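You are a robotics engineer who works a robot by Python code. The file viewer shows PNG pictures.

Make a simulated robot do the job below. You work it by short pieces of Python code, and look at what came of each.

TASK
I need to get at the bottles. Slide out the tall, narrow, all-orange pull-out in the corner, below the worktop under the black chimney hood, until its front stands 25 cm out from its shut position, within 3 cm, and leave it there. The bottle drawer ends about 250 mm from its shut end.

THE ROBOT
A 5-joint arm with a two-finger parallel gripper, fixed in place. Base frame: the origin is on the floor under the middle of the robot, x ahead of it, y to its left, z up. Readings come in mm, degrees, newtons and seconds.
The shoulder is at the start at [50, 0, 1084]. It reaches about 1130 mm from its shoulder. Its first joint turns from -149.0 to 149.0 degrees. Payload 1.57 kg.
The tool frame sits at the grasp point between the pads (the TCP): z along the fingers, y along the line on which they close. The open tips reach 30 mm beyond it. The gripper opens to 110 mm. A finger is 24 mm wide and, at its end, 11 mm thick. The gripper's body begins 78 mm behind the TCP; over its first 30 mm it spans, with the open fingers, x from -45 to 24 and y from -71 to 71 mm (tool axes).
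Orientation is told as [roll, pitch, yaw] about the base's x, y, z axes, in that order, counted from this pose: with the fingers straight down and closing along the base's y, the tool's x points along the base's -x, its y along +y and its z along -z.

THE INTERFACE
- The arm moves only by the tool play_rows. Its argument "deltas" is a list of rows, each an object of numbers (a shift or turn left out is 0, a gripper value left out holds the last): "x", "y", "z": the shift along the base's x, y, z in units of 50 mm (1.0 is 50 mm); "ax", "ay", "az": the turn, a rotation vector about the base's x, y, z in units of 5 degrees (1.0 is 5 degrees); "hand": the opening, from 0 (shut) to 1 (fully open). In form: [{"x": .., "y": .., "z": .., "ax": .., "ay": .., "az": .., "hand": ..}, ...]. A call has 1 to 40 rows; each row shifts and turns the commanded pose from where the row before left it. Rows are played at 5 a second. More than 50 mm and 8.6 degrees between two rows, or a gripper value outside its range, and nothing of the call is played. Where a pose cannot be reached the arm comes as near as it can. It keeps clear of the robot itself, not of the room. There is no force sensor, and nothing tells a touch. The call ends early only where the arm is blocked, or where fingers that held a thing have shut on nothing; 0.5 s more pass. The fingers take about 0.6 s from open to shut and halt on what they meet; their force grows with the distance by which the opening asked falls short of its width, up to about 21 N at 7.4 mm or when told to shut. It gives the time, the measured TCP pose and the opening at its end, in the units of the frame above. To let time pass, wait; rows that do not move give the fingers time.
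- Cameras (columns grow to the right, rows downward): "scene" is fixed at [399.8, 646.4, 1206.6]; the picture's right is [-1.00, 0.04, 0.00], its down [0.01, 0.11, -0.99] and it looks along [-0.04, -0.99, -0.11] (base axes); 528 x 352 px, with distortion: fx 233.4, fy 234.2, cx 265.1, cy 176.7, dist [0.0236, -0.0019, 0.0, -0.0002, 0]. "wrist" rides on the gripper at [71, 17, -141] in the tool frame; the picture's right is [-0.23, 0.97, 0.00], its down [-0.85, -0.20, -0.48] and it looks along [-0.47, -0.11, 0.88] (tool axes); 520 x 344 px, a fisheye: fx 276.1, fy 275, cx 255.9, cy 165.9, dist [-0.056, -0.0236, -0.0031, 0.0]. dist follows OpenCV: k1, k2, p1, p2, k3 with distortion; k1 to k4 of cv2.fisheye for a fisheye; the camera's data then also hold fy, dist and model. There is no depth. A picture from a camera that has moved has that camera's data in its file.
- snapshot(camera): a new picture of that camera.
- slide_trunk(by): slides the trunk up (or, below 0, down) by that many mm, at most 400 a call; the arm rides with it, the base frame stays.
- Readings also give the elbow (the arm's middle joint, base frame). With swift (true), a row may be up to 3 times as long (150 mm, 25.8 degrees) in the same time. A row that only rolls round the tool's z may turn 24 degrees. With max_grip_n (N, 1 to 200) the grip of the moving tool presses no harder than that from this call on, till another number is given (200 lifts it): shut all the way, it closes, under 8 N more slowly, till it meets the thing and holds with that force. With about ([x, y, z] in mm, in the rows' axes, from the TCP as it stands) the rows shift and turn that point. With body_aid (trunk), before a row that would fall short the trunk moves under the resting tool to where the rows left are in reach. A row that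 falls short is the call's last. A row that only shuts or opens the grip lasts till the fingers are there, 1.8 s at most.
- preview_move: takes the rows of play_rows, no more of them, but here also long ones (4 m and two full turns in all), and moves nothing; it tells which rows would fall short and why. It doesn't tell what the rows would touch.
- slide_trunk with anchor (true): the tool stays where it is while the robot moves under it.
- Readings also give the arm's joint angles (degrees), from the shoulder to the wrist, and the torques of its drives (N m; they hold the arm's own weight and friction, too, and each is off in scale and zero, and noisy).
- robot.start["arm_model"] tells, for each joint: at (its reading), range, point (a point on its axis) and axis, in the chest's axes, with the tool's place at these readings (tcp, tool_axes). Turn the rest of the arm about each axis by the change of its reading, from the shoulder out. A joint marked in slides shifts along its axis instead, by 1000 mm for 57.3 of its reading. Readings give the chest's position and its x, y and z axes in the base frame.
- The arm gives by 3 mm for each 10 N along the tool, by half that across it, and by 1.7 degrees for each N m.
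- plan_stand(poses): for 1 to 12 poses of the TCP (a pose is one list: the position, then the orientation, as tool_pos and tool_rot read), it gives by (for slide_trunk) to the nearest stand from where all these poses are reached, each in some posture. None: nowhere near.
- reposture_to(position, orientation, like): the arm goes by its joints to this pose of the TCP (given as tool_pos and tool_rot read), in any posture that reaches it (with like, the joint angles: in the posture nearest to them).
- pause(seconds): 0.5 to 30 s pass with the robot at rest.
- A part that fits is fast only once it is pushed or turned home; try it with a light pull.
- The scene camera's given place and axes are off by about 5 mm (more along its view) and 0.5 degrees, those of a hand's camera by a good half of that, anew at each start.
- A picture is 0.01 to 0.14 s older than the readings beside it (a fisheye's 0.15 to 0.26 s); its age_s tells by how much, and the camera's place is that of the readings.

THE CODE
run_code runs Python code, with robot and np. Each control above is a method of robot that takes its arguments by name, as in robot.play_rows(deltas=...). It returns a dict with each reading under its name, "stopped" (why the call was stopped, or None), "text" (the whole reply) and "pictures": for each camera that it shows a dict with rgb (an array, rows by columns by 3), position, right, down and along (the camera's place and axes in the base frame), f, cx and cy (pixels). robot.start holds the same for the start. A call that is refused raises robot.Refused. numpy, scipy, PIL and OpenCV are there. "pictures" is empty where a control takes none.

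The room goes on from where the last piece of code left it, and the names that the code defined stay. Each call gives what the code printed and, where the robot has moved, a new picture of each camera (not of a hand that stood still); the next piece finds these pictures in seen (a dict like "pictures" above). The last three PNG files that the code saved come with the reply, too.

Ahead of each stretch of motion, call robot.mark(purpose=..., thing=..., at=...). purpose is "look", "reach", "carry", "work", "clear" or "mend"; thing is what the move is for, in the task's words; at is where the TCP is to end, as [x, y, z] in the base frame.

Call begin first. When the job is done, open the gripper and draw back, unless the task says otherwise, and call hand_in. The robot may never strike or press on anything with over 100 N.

Request:
begin()

```text
The code runs in /workdir/runs/start0.
time_s: 0.0
tool_pos: [620.4, -263.1, 844.7]
tool_rot: [0.0, 0.0, 0.0]
grip_width: 109.9
joint angles: [24.7, 0.0, 0.0, 6.2, 0.0, -90.0, -24.7]
joint torques: [-0.02, -0.07, 0.01, 0.07, 0.02, -0.01, 0.0]
elbow: [533.0, -217.7, 1082.8]
trunk travel left (down, up): [-579.0, 391.0]
chest position: [-0.4, 0.0, 1083.5]
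chest axes: [[1.0, -0.0002, 0.0], [0.0002, 1.0, 0.0], [0.0, 0.0, 1.0]]
at 0 s; pictures: scene, wrist
```

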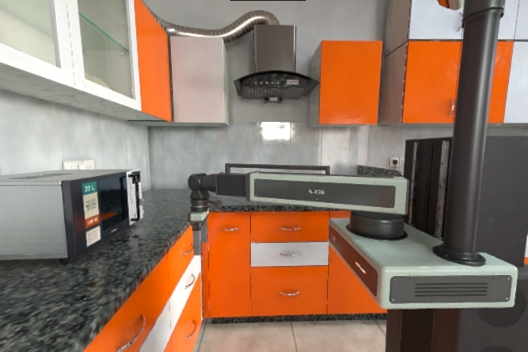

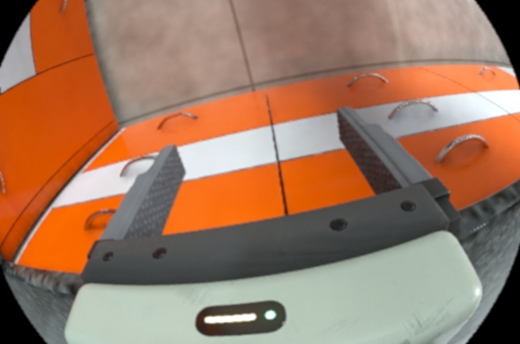

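```python
import pprint
s=robot.start
for k,v in s.items():
    if k!='pictures': print(k, ':', v)
for c,p in s['pictures'].items():
    print(c,{k:v for k,v in p.items() if k!='rgb'})
from PIL import Image
im=Image.fromarray(s['pictures']['scene']['rgb']); im.resize((1584,1056),Image.LANCZOS).save('s.png')
im.crop((170,180,350,340)).resize((1260,1120),Image.BICUBIC).save('s2.png')
Image.fromarray(s['pictures']['wrist']['rgb']).resize((1560,1032),Image.LANCZOS).save('w.png')
print([m for m in dir(robot) if not m.startswith('_')])
```

```text
stopped : None
text : time_s: 0.0
tool_pos: [620.4, -263.1, 844.7]
tool_rot: [0.0, 0.0, 0.0]
grip_width: 109.9
joint angles: [24.7, 0.0, 0.0, 6.2, 0.0, -90.0, -24.7]
joint torques: [-0.02, -0.07, 0.01, 0.07, 0.02, -0.01, 0.0]
elbow: [533.0, -217.7, 1082.8]
trunk travel left (down, up): [-579.0, 391.0]
chest position: [-0.4, 0.0, 1083.5]
chest axes: [[1.0, -0.0002, 0.0], [0.0002, 1.0, 0.0], [0.0, 0.0, 1.0]]
time_s : 0.0
tool_pos : [620.4, -263.1, 844.7]
tool_rot : [0.0, 0.0, 0.0]
grip_width : 109.9
joint angles : [24.7, 0.0, 0.0, 6.2, 0.0, -90.0, -24.7]
joint torques : [-0.02, -0.07, 0.01, 0.07, 0.02, -0.01, 0.0]
elbow : [533.0, -217.7, 1082.8]
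trunk travel left (down, up) : [-579.0, 391.0]
chest position : [-0.4, 0.0, 1083.5]
chest axes : [[1.0, -0.0002, 0.0], [0.0002, 1.0, 0.0], [0.0, 0.0, 1.0]]
arm_model : {'at': [24.67, 0.01, 0.0, 6.17, 0.0, -89.97, -24.66], 'range': [[-147.0, 147.0], [0.0, 0.0], [0.0, 0.0], [0.0, 22.0], [-164.0, 164.0], [-115.0, 115.0], [-172.0, 172.0]], 'point': [[50.0, 0.0, -109.8], [49.9, 0.0, 0.2], [413.4, -167.0, 0.2], [529.5, -220.3, 0.2], [529.5, -220.3, 0.2], [620.4, -262.0, 0.2], [620.4, -262.0, -64.8]], 'axis': [[0.0, 0.0, -1.0], [0.0, 0.0, 0.0], [0.0, 0.0, 0.0], [0.9087, -0.4174, 0.0001], [0.9087, -0.4174, 0.0001], [-0.4174, -0.9087, 0.0], [0.0005, -0.0002, -1.0]], 'slides': [False, False, False, True, False, False, False], 'tcp': [620.5, -262.1, -237.8], 'tool_axes': [[-1.0, 0.0002, -0.0005], [0.0002, 1.0, -0.0002], [0.0005, -0.0002, -1.0]]}
scene {'position': array([ 399.8,  646.4, 1206.6]), 'right': array([-0.999 ,  0.0449,  0.    ]), 'down': array([ 0.0051,  0.1142, -0.9934]), 'along': array([-0.0446, -0.9924, -0.1144]), 'f': 233.4, 'cx': 265.1, 'cy': 176.7, 'fy': 234.2, 'dist': array([ 0.0236, -0.0019,  0.    , -0.0002,  0.    ]), 'model': 'radial', 'age_s': 0.025}
wrist {'position': array([ 549.4, -245.2,  985.2]), 'right': array([ 2.263e-01,  9.741e-01, -6.000e-04]), 'down': array([ 0.8558, -0.1985,  0.4778]), 'along': array([ 0.4653, -0.1086, -0.8785]), 'f': 276.1, 'cx': 255.9, 'cy': 165.9, 'fy': 275.0, 'dist': array([-0.056 , -0.0236, -0.0031,  0.    ]), 'model': 'fisheye', 'age_s': 0.182}
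['Refused', 'start']
at 0 s; pictures: s.png, s2.png, w.png
```

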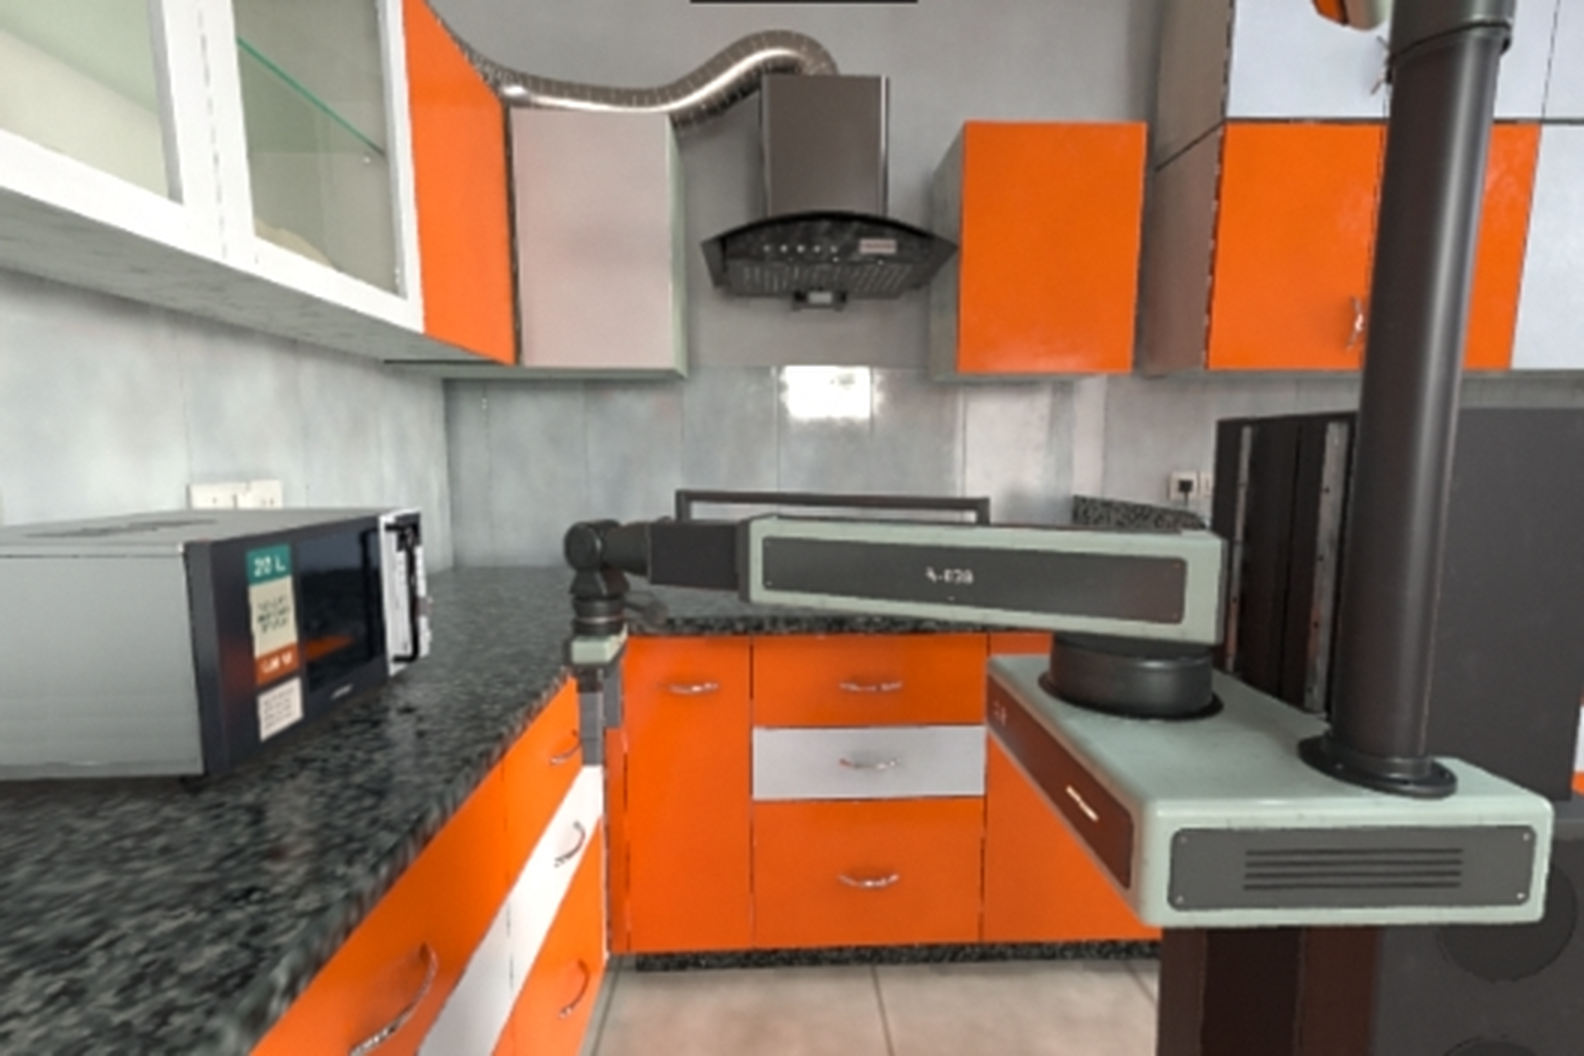

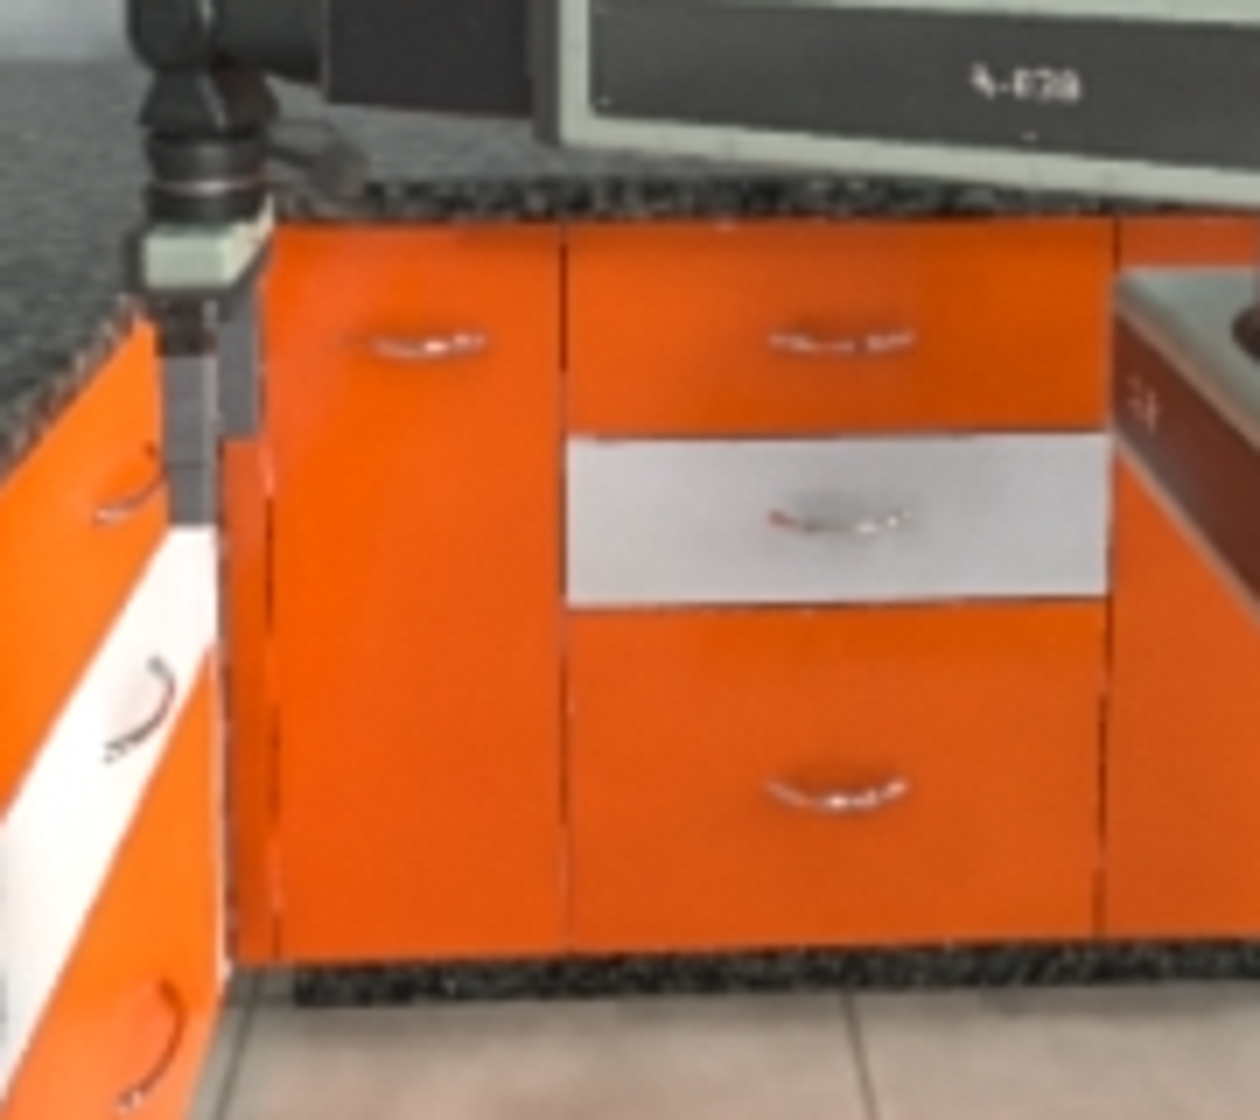

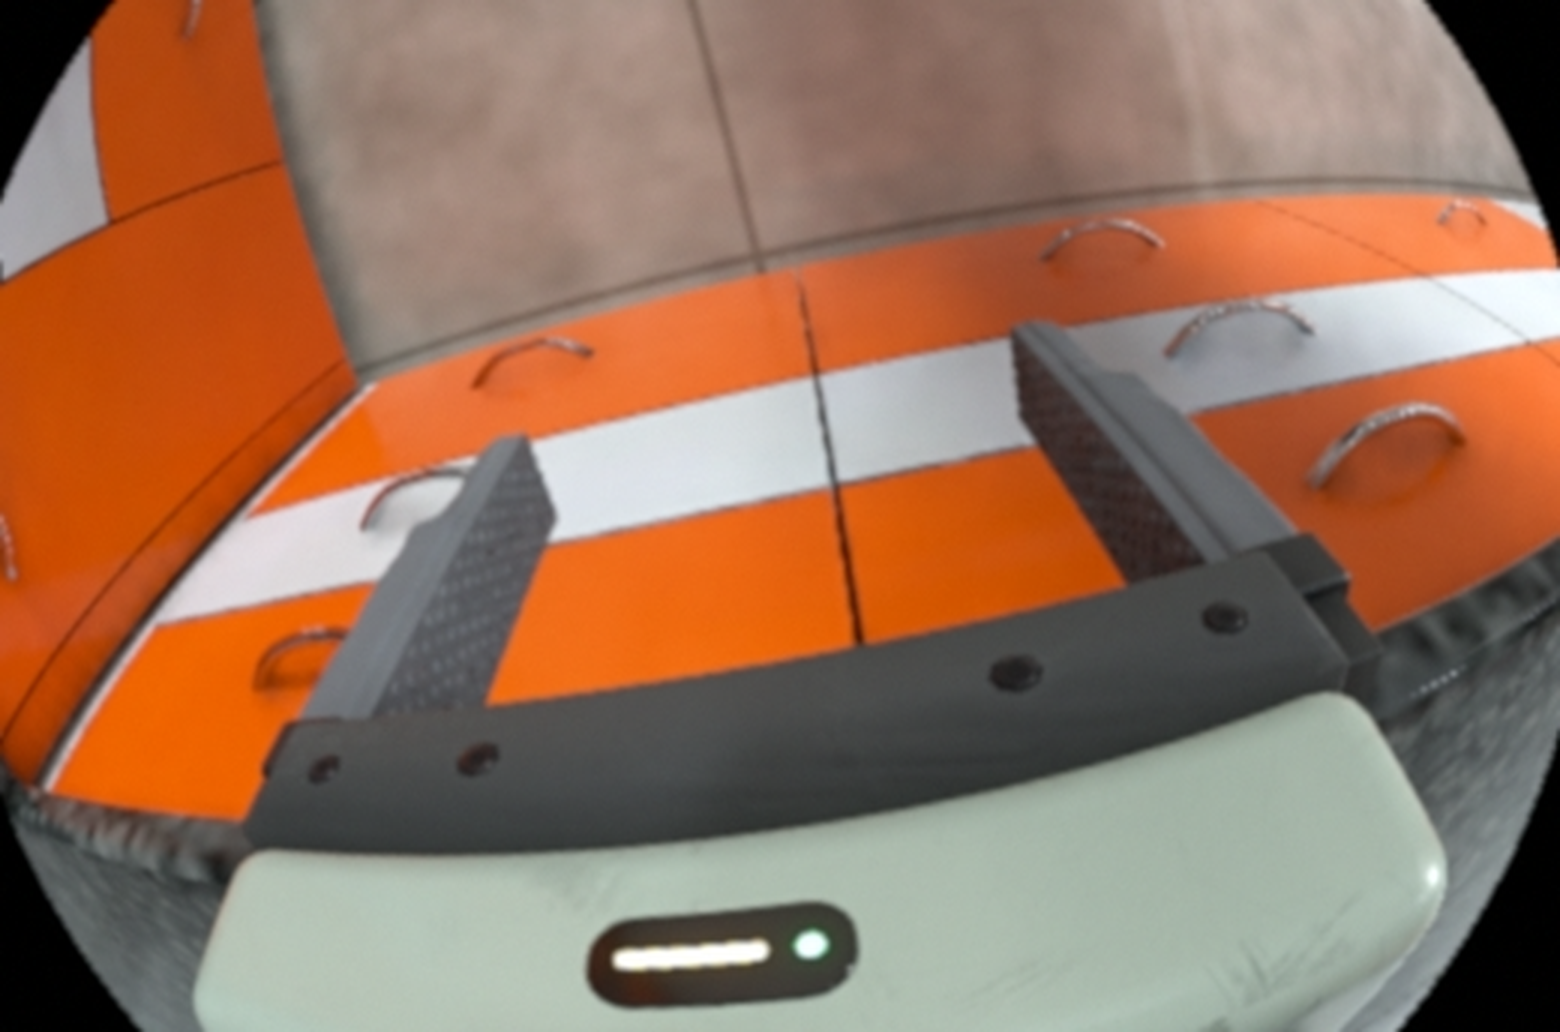

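```python
import cv2
def ray(p,u,v):
    K=np.array([[p['f'],0,p['cx']],[0,p.get('fy',p['f']),p['cy']],[0,0,1.]])
    pt=np.array([[[u,v]]],float)
    if p.get('model')=='fisheye': n=cv2.fisheye.undistortPoints(pt,K,np.array(p['dist'],float))[0,0]
    else: n=cv2.undistortPoints(pt,K,np.array(p['dist'],float))[0,0]
    d=n[0]*np.array(p['right'])+n[1]*np.array(p['down'])+np.array(p['along'])
    return np.array(p['position'],float),d/np.linalg.norm(d)
def proj(p,X):
    X=np.atleast_2d(np.array(X,float))-p['position']
    c=np.stack([X@p['right'],X@p['down'],X@p['along']],1)
    K=np.array([[p['f'],0,p['cx']],[0,p.get('fy',p['f']),p['cy']],[0,0,1.]])
    if p.get('model')=='fisheye':
        r=np.hypot(c[:,0],c[:,1]); th=np.arctan2(r,c[:,2]); k=p['dist']
        td=th*(1+k[0]*th**2+k[1]*th**4+k[2]*th**6+k[3]*th**8)
        return np.stack([K[0,0]*td*c[:,0]/r+K[0,2],K[1,1]*td*c[:,1]/r+K[1,2]],1)
    return cv2.projectPoints(c,np.zeros(3),np.zeros(3),K,np.array(p['dist'],float))[0][:,0]
def tri(rs):
    A=np.zeros((3,3));b=np.zeros(3)
    for o,d in rs:
        M=np.eye(3)-np.outer(d,d);A+=M;b+=M@o
    X=np.linalg.solve(A,b)
    return X,[round(float(np.linalg.norm(np.cross(X-o,d))),1) for o,d in rs]
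def hit(r,ax,val):
    o,d=r; return o+d*(val-o[ax])/d[ax]
S0=s['pictures']['scene'];W0=s['pictures']['wrist']
def q(u,v,k=3): return ((u+.5)/k-.5,(v+.5)/k-.5)
def z7(u,v): return (170+(u+.5)/7-.5,180+(v+.5)/7-.5)
np.set_printoptions(precision=1,suppress=True)
for n,a,b in [('seam bottom',z7(568,951),(281,160)),('white LL',z7(567,607),(109,221)),('white UL',z7(566,436),(3,281)),('handle +x end',z7(372,345),(12,577)),('po BL',z7(277,959),(340,362)),('low handle end',z7(770,789),(188,37)),
 ('side low handle far',z7(165,985),(477,386)),('side low handle near',z7(122,1105),(592,352)),('side mid far',z7(155,660),(365,527)),('side top far',z7(150,450),(260,686))]:
    print(n,tri([ray(S0,*a),ray(W0,*q(*b))]))
```

```text
seam bottom (array([ 427.6, -824.8,  101.3]), [3.2, 3.2])
white LL (array([ 428.4, -816.1,  449.6]), [1.2, 1.2])
white UL (array([ 430.1, -815.7,  613.6]), [1.0, 1.0])
handle +x end (array([ 625.7, -847. ,  693.9]), [15.1, 15.1])
po BL (array([ 709. , -842. ,   89.5]), [2.0, 2.0])
low handle end (array([ 236.4, -814.1,  266.1]), [1.5, 1.5])
side low handle far (array([ 744.5, -581.7,  266.6]), [0.3, 0.3])
side low handle near (array([ 741.3, -456.6,  272.4]), [1.1, 1.1])
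side mid far (array([ 744.7, -579.7,  537.1]), [0.4, 0.4])
side top far (array([ 743.9, -575.5,  708.8]), [2.6, 2.6])
at 0 s; pictures: none, as the robot has not moved
```

```python
for n,a,y in [('h+x',z7(372,345),-820),('h-x',z7(484,340),-820),('hmid',z7(425,349),-788),('TL',z7(268,226),-820),('TR',z7(563,226),-820),('BL',z7(277,959),-820),('BR',z7(568,951),-820),('dr TR',z7(1115,219),-820),('dr BR',z7(1097,940),-820),('wh UR',z7(1110,432),-820),('wh LR',z7(1107,594),-820),('dr h1',z7(772,341),-820),('dr h1b',z7(912,337),-820)]:
    print(n,hit(ray(S0,*a),1,y))
# side cabinet lines in wrist view on horizontal planes
for n,z,pts in [('side white bottom',449,[(250,517),(600,424),(812,376),(1005,338),(1430,277)]),('side white top',613,[(156,627),(360,586),(560,545),(835,485),(1030,447),(1200,412)]),('front bottom',100,[(256,10),(281,160),(310,270),(340,362)]),('floor line',0,[(692,2),(725,140),(762,270)]),('floor line2',0,[(400,358),(760,257),(1200,186)])]:
    print(n,[hit(ray(W0,*q(*p)),2,z) for p in pts])
print([hit(ray(S0,*q(*p)),2,0) for p in [(874,968),(888,1054),(617,965),(592,1052)]])
from scipy.spatial.transform import Rotation as R
R0=np.diag([-1.,1,-1])
def rpy(M): return R.from_matrix(M@R0.T).as_euler('xyz',degrees=True)
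def mat(r): return R.from_euler('xyz',r,degrees=True).as_matrix()@R0
def frame(z,y):
    z=np.array(z,float);z/=np.linalg.norm(z);y=np.array(y,float);y-=z*(y@z);y/=np.linalg.norm(y);return np.stack([np.cross(y,z),y,z],1)
for ydir in ([0,0,1],[0,0,-1]):
    M=frame([0,-1,0],ydir);print(M,rpy(M))
    print(robot.plan_stand(poses=[[565,y,705,*rpy(M)] for y in (-780,-700,-530,-470)])['text'])
```

```text
h+x [ 606.7 -820.   702.6]
h-x [ 504.3 -820.   705.5]
hmid [ 554.9 -788.   709. ]
TL [ 698.1 -820.   815.2]
TR [ 430.9 -820.   811.7]
BL [ 706.4 -820.   105.9]
BR [ 430.5 -820.   103.4]
dr TR [ -81.4 -820.   812.5]
dr BR [ -83.3 -820.    98.7]
wh UR [ -82.6 -820.   607.9]
wh LR [ -84.1 -820.   448.6]
dr h1 [ 237.8 -820.   700.4]
dr h1b [ 106.7 -820.   702.3]
side white bottom [array([ 746.5, -769. ,  449. ]), array([ 746.6, -415.3,  449. ]), array([ 746.2, -260.6,  449. ]), array([ 746. , -122.3,  449. ]), array([745.6, 320.8, 449. ])]
side white top [array([ 749.9, -778.4,  613. ]), array([ 749.5, -548.1,  613. ]), array([ 748.9, -408. ,  613. ]), array([ 746.4, -256.6,  613. ]), array([ 747.3, -153.2,  613. ]), array([747. , -50.7, 613. ])]
front bottom [array([ 197.7, -818.5,  100. ]), array([ 424.3, -827. ,  100. ]), array([ 577.4, -831.7,  100. ]), array([ 705.2, -835.2,  100. ])]
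floor line [array([ 412. , -304.9,    0. ]), array([ 593.1, -308.4,    0. ]), array([ 761.7, -303.4,    0. ])]
floor line2 [array([ 746.3, -804.1,    0. ]), array([ 745.1, -302. ,    0. ]), array([741.8, 291.5,   0. ])]
[array([ 148.4, -876.4,    0. ]), array([ 156.7, -643.1,    0. ]), array([ 753.7, -914.9,    0. ]), array([ 753.5, -676.5,    0. ])]
[[ 1.  0.  0.]
 [ 0.  0. -1.]
 [-0.  1.  0.]] [ 90.   0. 180.]
by: None
[[-1.  0.  0.]
 [-0.  0. -1.]
 [-0. -1.  0.]] [-90.   0.   0.]
by: None
at 0 s; pictures: scene, wrist
```

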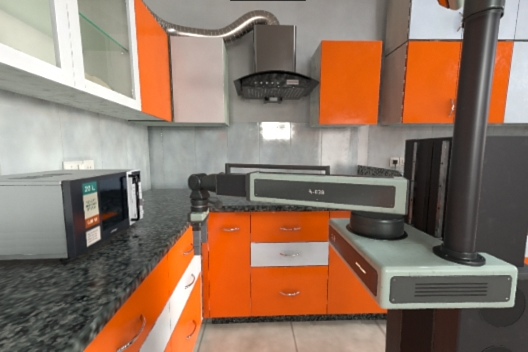

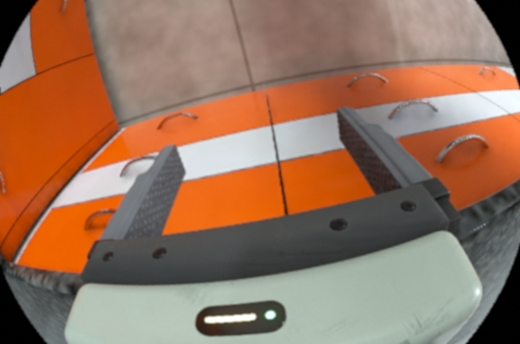

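```python
for y in (-780,-700,-530,-470):
    for z in (705,684):
        print(y,z,robot.plan_stand(poses=[[560,y,z,-90,0,0]])['text'])
print(robot.preview_move(deltas=[{'x':-60/50/12,'y':-430/50/12,'z':-139/50/12,'ax':-18/12}]*12)['text'])
print('worktop edge',[hit(ray(S0,*q(*p)),2,812) for p in [(572,679),(450,820),(255,1052)]])
print('worktop edge w',[hit(ray(W0,*q(*p)),2,812) for p in [(60,795),(240,820),(1380,632),(1550,545)]])
```

```text
-780 705 by: None
-780 684 by: -400.0
-700 705 by: None
-700 684 by: -400.0
-530 705 by: None
-530 684 by: -400.0
-470 705 by: None
-470 684 by: -400.0
would fall short: row 1, 2, 3, 4, 5, 6, 7, 8, 9, 10, 11, 12 (row 1: the arm can't take that pose from this posture; short by 34.0 mm and 7.0 degrees; no clear posture reaches the last pose from here; with body_aid the robot looks for a place from which the rows are in reach)
worktop edge [array([ 736.4, -555.1,  812. ]), array([739.5, -89.4, 812. ]), array([737.3, 199.8, 812. ])]
worktop edge w [array([ 747.5, -747.4,  812. ]), array([ 746. , -529.9,  812. ]), array([744.6, -64.1, 812. ]), array([744.9,  74.1, 812. ])]
at 0 s; pictures: scene, wrist
```

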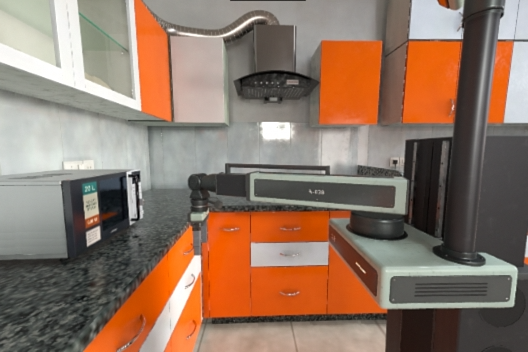

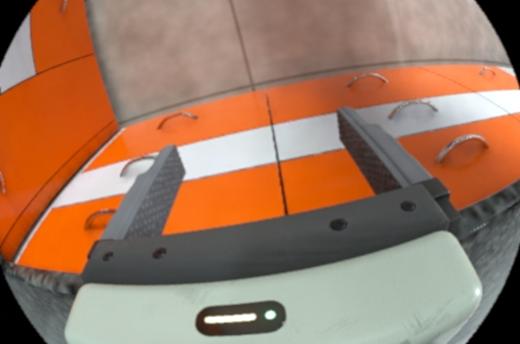

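```python
L=238.
def rows_from(poses,hands=None):
    rows=[]
    for i in range(1,len(poses)):
        dp=(poses[i][0]-poses[i-1][0])/50
        rv=R.from_matrix(poses[i][1]@poses[i-1][1].T).as_rotvec(degrees=True)/5
        r=dict(x=dp[0],y=dp[1],z=dp[2],ax=rv[0],ay=rv[1],az=rv[2])
        if hands is not None: r['hand']=hands[i]
        rows.append({k:float(v) for k,v in r.items()})
    return rows
def ease(n):
    t=np.linspace(0,1,n+1); return t*t*(3-2*t)
def swing(p0,xy,n=18,h1=0.45):
    w0=np.array(p0)+[0,0,L]; w1=np.array([xy[0],xy[1]+L,w0[2]])
    P=[];H=[]
    for t in ease(n):
        M=mat([-90*t,0,0]); P.append((w0+(w1-w0)*t+M[:,2]*L,M)); H.append(1+(h1-1)*t)
    return rows_from(P,H)
rows=swing(s['tool_pos'],(560,-690))
print(max(np.linalg.norm([r['x'],r['y'],r['z']]) for r in rows),max(abs(r['ax'])*5 for r in rows))
print(robot.preview_move(deltas=rows+[{'y':-1}]*2+[{'y':1}]*7)['text'])
```

```text
0.8860745999016854 7.4691358024691334
every row is in reach
at 0 s; pictures: scene, wrist
```

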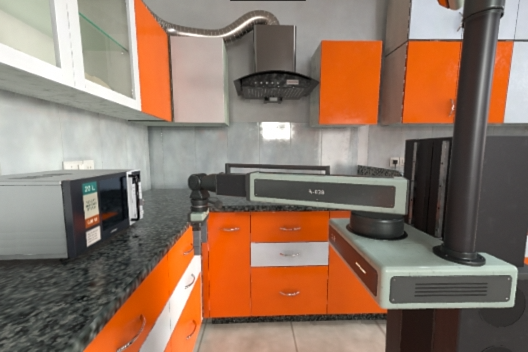

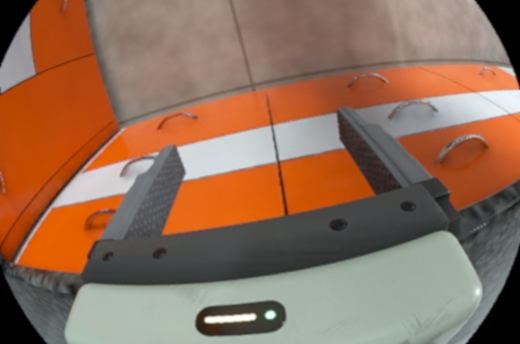

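```python
robot.mark(purpose="reach",thing="handle of the tall, narrow orange pull-out",at=[560,-690,707])
r=robot.slide_trunk(by=-376);print(r['text'])
```

```text
time_s: 4.6
tool_pos: [621.6, -262.7, 469.9]
tool_rot: [0.0, 0.0, 0.0]
grip_width: 109.9
joint angles: [24.6, 0.0, 0.0, 6.2, 0.0, -90.0, -24.6]
joint torques: [-0.13, -0.07, 0.03, 0.15, 0.0, -0.01, 0.01]
elbow: [532.0, -218.1, 705.5]
trunk travel left (down, up): [-203.0, 767.0]
chest position: [0.0, 0.4, 708.3]
chest axes: [[1.0, -0.0002, -0.0001], [0.0002, 1.0, 0.0], [0.0001, 0.0, 1.0]]
at 5 s; pictures: scene, wrist
```

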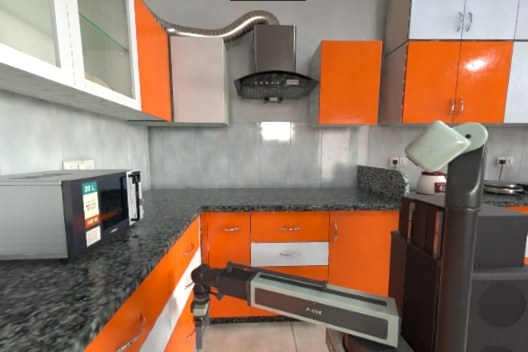

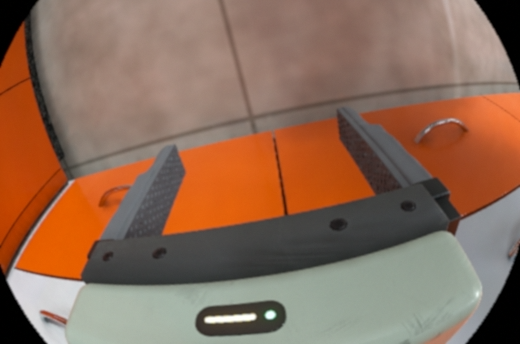

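```python
S1=seen['scene'];W1=seen['wrist']
rows=swing(r['tool_pos'],(560,-690))
r=robot.play_rows(deltas=rows);print(r['text'])
W2=robot.snapshot(camera='wrist')['pictures']['wrist'];S2=robot.snapshot(camera='scene')['pictures']['scene']
Image.fromarray(W2['rgb']).resize((1560,1032),Image.LANCZOS).save('w.png')
Image.fromarray(S2['rgb']).crop((170,180,350,340)).resize((1260,1120),Image.BICUBIC).save('s2.png')
```

```text
time_s: 8.8
tool_pos: [559.2, -689.9, 709.1]
tool_rot: [-89.8, 0.2, 0.0]
grip_width: 48.6
joint angles: [41.6, 0.0, 0.0, 9.2, -89.8, -48.4, -0.3]
joint torques: [-0.23, -0.08, 0.02, 0.38, -0.68, -0.02, -0.01]
elbow: [481.5, -387.8, 706.7]
joints allow a turn about the tool's z of: [170.0, -170.0]
trunk travel left (down, up): [-203.0, 767.0]
chest position: [-0.2, -0.2, 708.9]
chest axes: [[1.0, -0.0001, 0.0], [0.0001, 1.0, 0.0], [0.0, 0.0, 1.0]]
at 9 s; pictures: scene, wrist, w.png, s2.png
```

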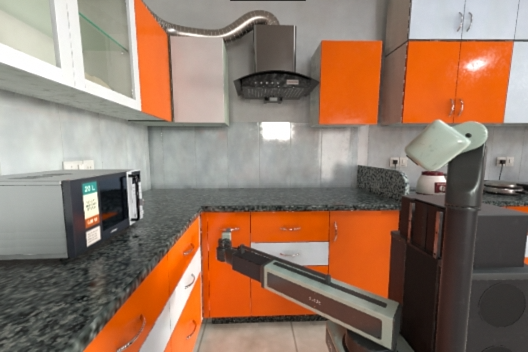

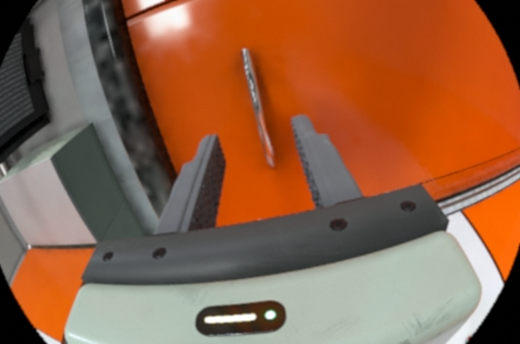

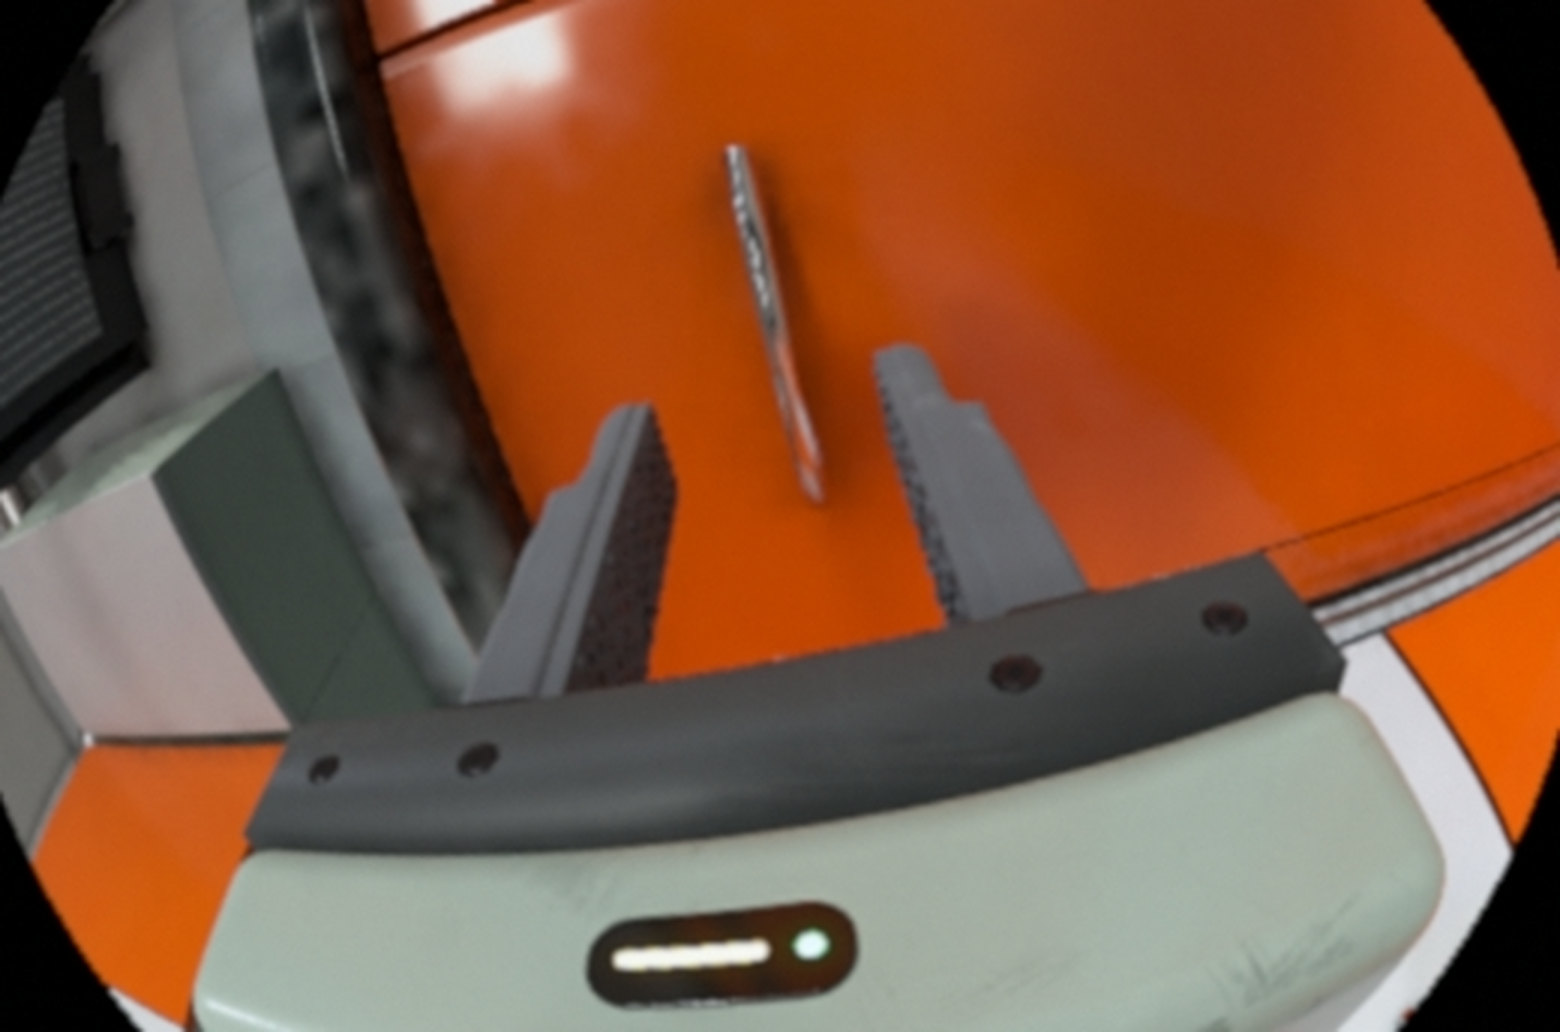

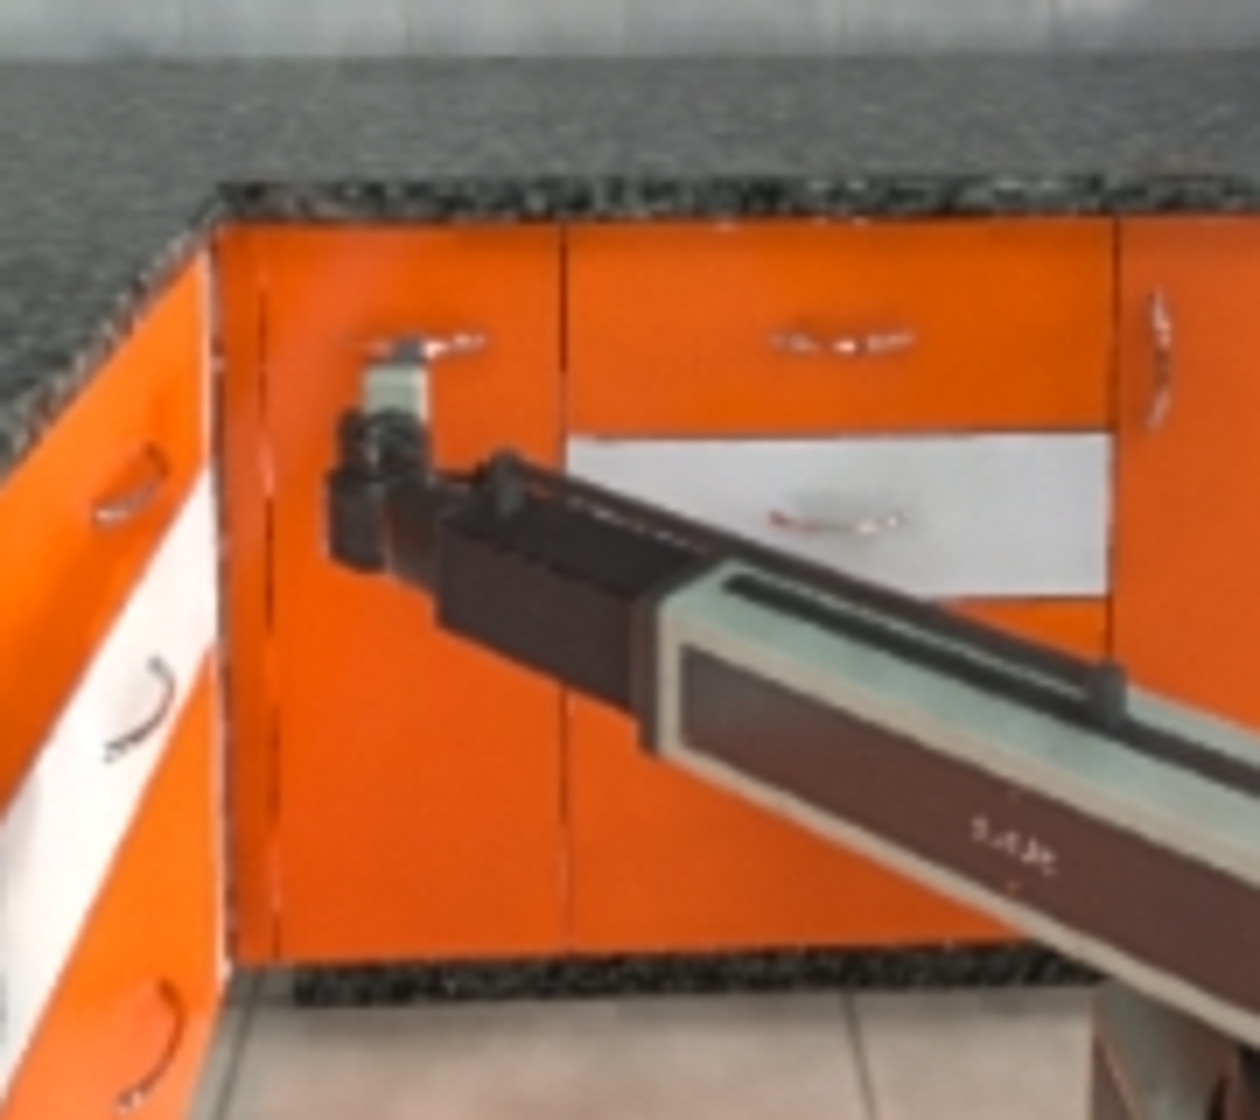

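```python
print({k:v for k,v in W2.items() if k!='rgb'})
print('+x end W0/W2',tri([ray(W0,*q(12,577)),ray(W2,*q(815,495))]))
print('-x end S/W2',tri([ray(S0,*z7(484,340)),ray(W2,*q(735,150))]))
print('TR S/W2',tri([ray(S0,*z7(563,226)),ray(W2,*q(378,60))]))
for y in (-810,-820,-830,-840):
    print(y,[hit(ray(W2,*q(*p)),1,y) for p in [(735,148),(815,499),(380,62),(527,520),(1268,549),(1555,447)]])
# side handle shape
for z,pts in [(709,[(1317,484),(1345,443),(1400,413),(1440,415),(1460,438)]),(537,[(1172,352),(1240,306),(1308,330)]),(268,[(477,386),(535,345),(592,352),(1046,257),(1105,225),(1160,245)])]:
    print([hit(ray(W0,*q(*p)),2,z) for p in pts])
Image.fromarray(W1['rgb']).resize((1560,1032),Image.LANCZOS).save('w1.png')
Image.fromarray(W0['rgb']).crop((0,80,140,300)).resize((840,1320),Image.BICUBIC).save('w0c.png')
Image.fromarray(W2['rgb']).crop((190,30,330,190)).resize((1120,1280),Image.BICUBIC).save('w2c.png')
```

```text
{'position': array([ 487.6, -548.7,  691.8]), 'right': array([ 0.2,  0. , -1. ]), 'down': array([0.9, 0.5, 0.2]), 'along': array([ 0.5, -0.9,  0.1]), 'f': 276.1, 'cx': 255.9, 'cy': 165.9, 'fy': 275.0, 'dist': array([-0.1, -0. , -0. ,  0. ]), 'model': 'fisheye', 'age_s': 0.181}
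+x end W0/W2 (array([ 636.4, -821.9,  706.9]), [0.8, 0.8])
-x end S/W2 (array([ 504.3, -818.4,  706.1]), [0.1, 0.1])
TR S/W2 (array([ 431.7, -812.6,  814. ]), [1.0, 1.0])
-810 [array([ 503.2, -810. ,  705.5]), array([ 630.7, -810. ,  707. ]), array([ 434.3, -810. ,  812.5]), array([ 615.2, -810. ,  814.1]), array([ 701.7, -810. ,  513.3]), array([ 701.8, -810. ,  237. ])]
-820 [array([ 503.8, -820. ,  706. ]), array([ 636.2, -820. ,  707.6]), array([ 432.3, -820. ,  817.1]), array([ 620.1, -820. ,  818.8]), array([ 709.9, -820. ,  506.5]), array([ 710. , -820. ,  219.6])]
-830 [array([ 504.4, -830. ,  706.5]), array([ 641.7, -830. ,  708.2]), array([ 430.3, -830. ,  821.7]), array([ 625. , -830. ,  823.5]), array([ 718.1, -830. ,  499.7]), array([ 718.2, -830. ,  202.2])]
-840 [array([ 505., -840.,  707.]), array([ 647.2, -840. ,  708.8]), array([ 428.2, -840. ,  826.3]), array([ 629.9, -840. ,  828.2]), array([ 726.3, -840. ,  492.9]), array([ 726.4, -840. ,  184.8])]
[array([745.3, -31.1, 709. ]), array([727.1, -14.6, 709. ]), array([718.3,  25.6, 709. ]), array([725.3,  62.2, 709. ]), array([742.7,  86. , 709. ])]
[array([741.7, -31.7, 537. ]), array([718.1,  23.2, 537. ]), array([742.2,  84.1, 537. ])]
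[array([ 743.8, -581. ,  268. ]), array([ 720.2, -509.3,  268. ]), array([ 741.4, -457.9,  268. ]), array([740.8, -30.1, 268. ]), array([718.1,  33.9, 268. ]), array([744.6,  91.4, 268. ])]
at 9 s; pictures: w1.png, w0c.png, w2c.png
```

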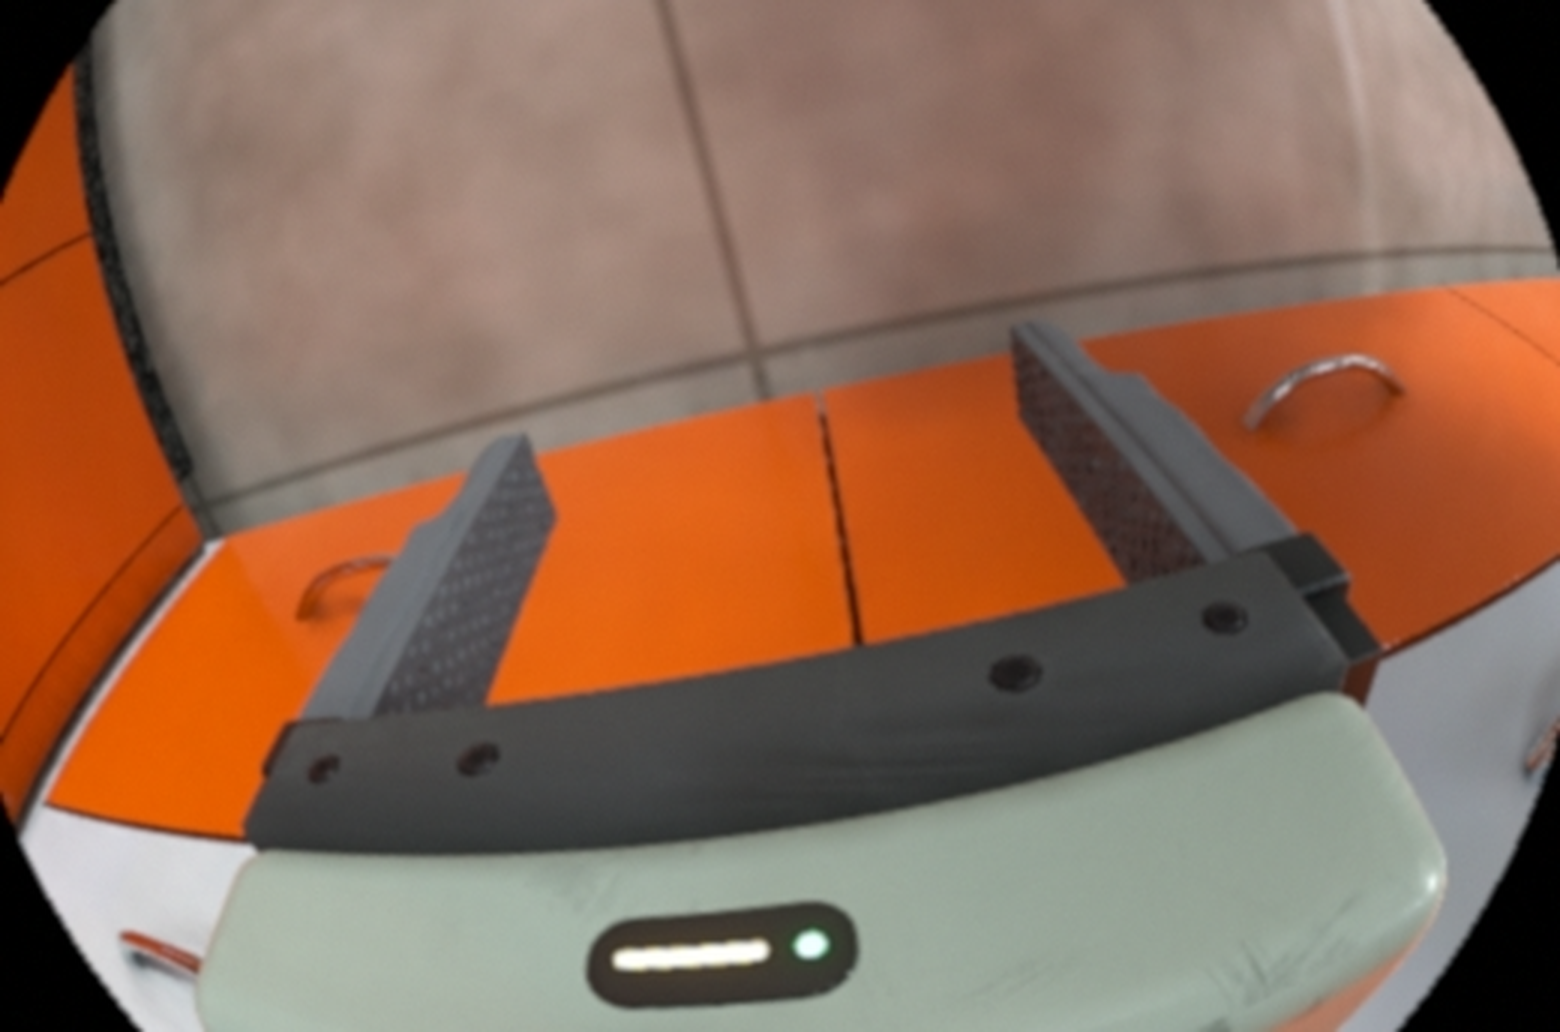

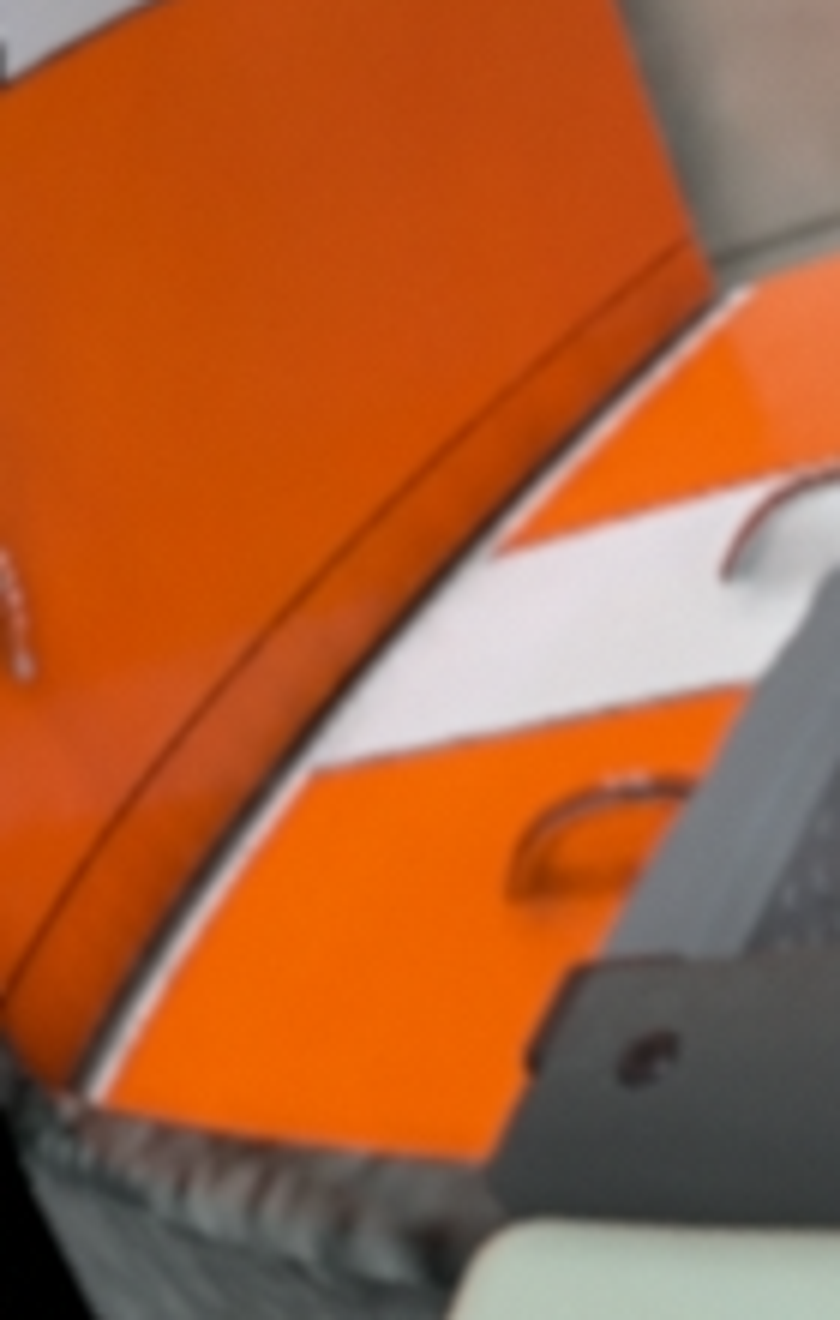

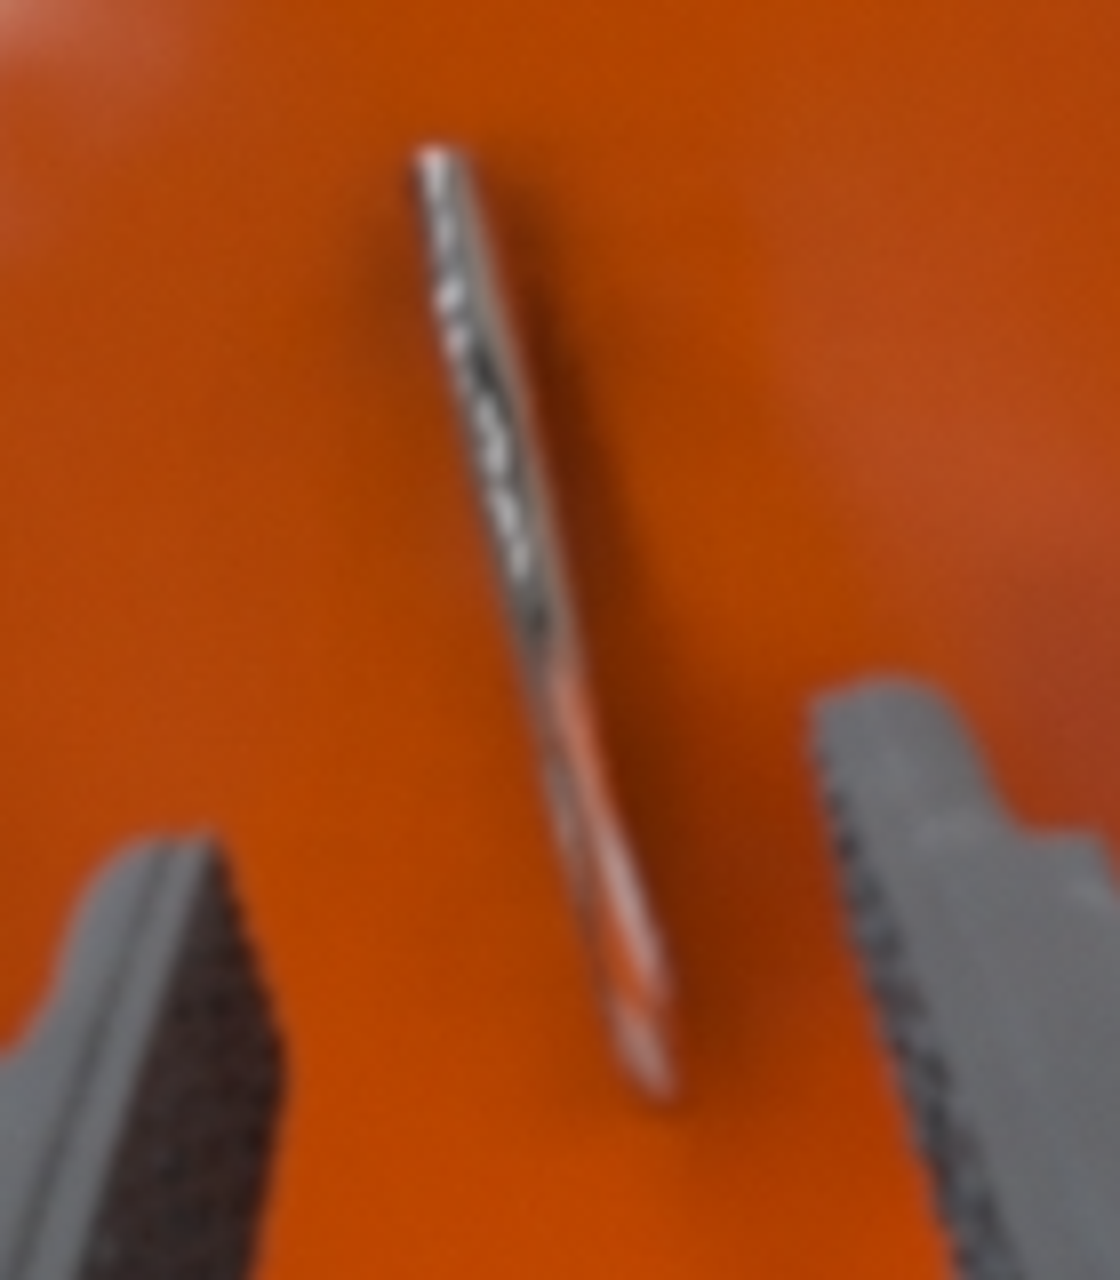

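```python
def tri2(rs):
    A=np.zeros((2,2));b=np.zeros(2);Ls=[]
    for o,d in rs:
        d2=d[:2]/np.linalg.norm(d[:2]);M=np.eye(2)-np.outer(d2,d2);A+=M;b+=M@o[:2];Ls.append((o[:2],M))
    X=np.linalg.solve(A,b);return X,[round(float(np.linalg.norm(M@(X-o))),1) for o,M in Ls]
c0=lambda u,v:((u+.5)/6-.5,80+(v+.5)/6-.5)
a=[ray(W0,*c0(*p)) for p in [(685,240),(440,450),(270,630),(105,830),(10,985)]]
b=[ray(W1,*q(*p)) for p in [(181,508),(100,596),(3,738)]]
c=[ray(W2,*q(*p)) for p in [(1268,549),(1410,503),(1555,447)]]
print(tri2(a+c),tri2(b+c))
print([hit(x,1,-818) for x in a+b+c])
a2=[ray(W0,*q(*p)) for p in [(281,160),(109,221),(3,281)]]
b2=[ray(W1,*q(*p)) for p in [(91,236),(2,283)]]
c2=[ray(W2,*q(*p)) for p in [(380,57),(500,3)]]
print(tri2(a2+b2+c2));print([hit(x,1,-818) for x in a2+b2+c2])
print(tri([a[0],b[0]]),tri([a2[0],b2[0]]))
# finger tip check
Mt=mat(r['tool_rot']);p=np.array(r['tool_pos'])
print(proj(W2,[p+Mt@np.array(v) for v in [(12,-24.3,30),(-12,-24.3,30),(12,24.3,30),(-12,24.3,30)]]), [(190+(u+.5)/8-.5,30+(v+.5)/8-.5) for u,v in [(216,832),(290,1060),(810,705)]])
```

```text
(array([ 701.3, -809.8]), [3.3, 2.2, 1.2, 1.3, 3.0, 0.2, 0.5, 0.2]) (array([ 704.1, -813.2]), [0.5, 0.5, 1.0, 0.2, 0.5, 0.2])
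[array([ 700.1, -818. ,  119. ]), array([ 701.2, -818. ,  407.3]), array([ 704.8, -818. ,  565.9]), array([ 705. , -818. ,  707.8]), array([ 706.7, -818. ,  800.9]), array([ 704.8, -818. ,  110.6]), array([ 704.9, -818. ,  252.2]), array([ 706.5, -818. ,  431.5]), array([ 708.3, -818. ,  507.9]), array([ 707.4, -818. ,  406.4]), array([ 708.3, -818. ,  223.1])]
(array([ 538. , -304.3]), [1.3, 1.2, 0.9, 0.3, 0.0, 1.1, 2.0])
[array([ 426.2, -818. ,  113.7]), array([ 427. , -818. ,  448.7]), array([ 430.3, -818. ,  611.3]), array([ 433.2, -818. ,  104.4]), array([ 431. , -818. ,  237.9]), array([ 430.8, -818. ,  815.7]), array([ 429.7, -818. ,  768.3])]
(array([ 705.3, -828.6,  101.9]), [2.3, 2.3]) (array([ 426.1, -834.9,   88.9]), [3.5, 3.5])
[[215.  132. ]
 [224.7 162.5]
 [286.3 116.2]
 [292.7 148.4]] [(216.5625, 133.5625), (225.8125, 162.0625), (290.8125, 117.6875)]
at 9 s; pictures: none, as the robot has not moved
```

```python
robot.mark(purpose="reach",thing="handle of the tall, narrow orange pull-out",at=[568,-775,707])
def line(d,n,hand=None):
    e=np.diff(ease(n));rows=[]
    for k in e:
        row=dict(x=float(d[0]*k/50),y=float(d[1]*k/50),z=float(d[2]*k/50))
        if hand is not None: row['hand']=hand
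        rows.append(row)
    return rows
r=robot.play_rows(deltas=line([8.5,-85,-1.5],7));print(r['text'])
W3=robot.snapshot(camera='wrist')['pictures']['wrist']
Image.fromarray(W3['rgb']).resize((1560,1032),Image.LANCZOS).save('w.png')
```

```text
time_s: 10.7
tool_pos: [566.4, -774.8, 706.8]
tool_rot: [-90.1, 0.2, 0.0]
grip_width: 48.6
joint angles: [46.1, 0.0, 0.0, 12.9, -90.2, -43.9, -0.1]
joint torques: [0.2, -0.06, 0.02, -0.44, -0.64, 0.07, -0.01]
elbow: [498.4, -463.2, 706.2]
joints allow a turn about the tool's z of: [170.0, -170.0]
trunk travel left (down, up): [-203.0, 767.0]
chest position: [-0.9, -0.6, 707.1]
chest axes: [[1.0, -0.0001, 0.0], [0.0001, 1.0, 0.0], [0.0, 0.0, 1.0]]
at 11 s; pictures: scene, wrist, w.png
```

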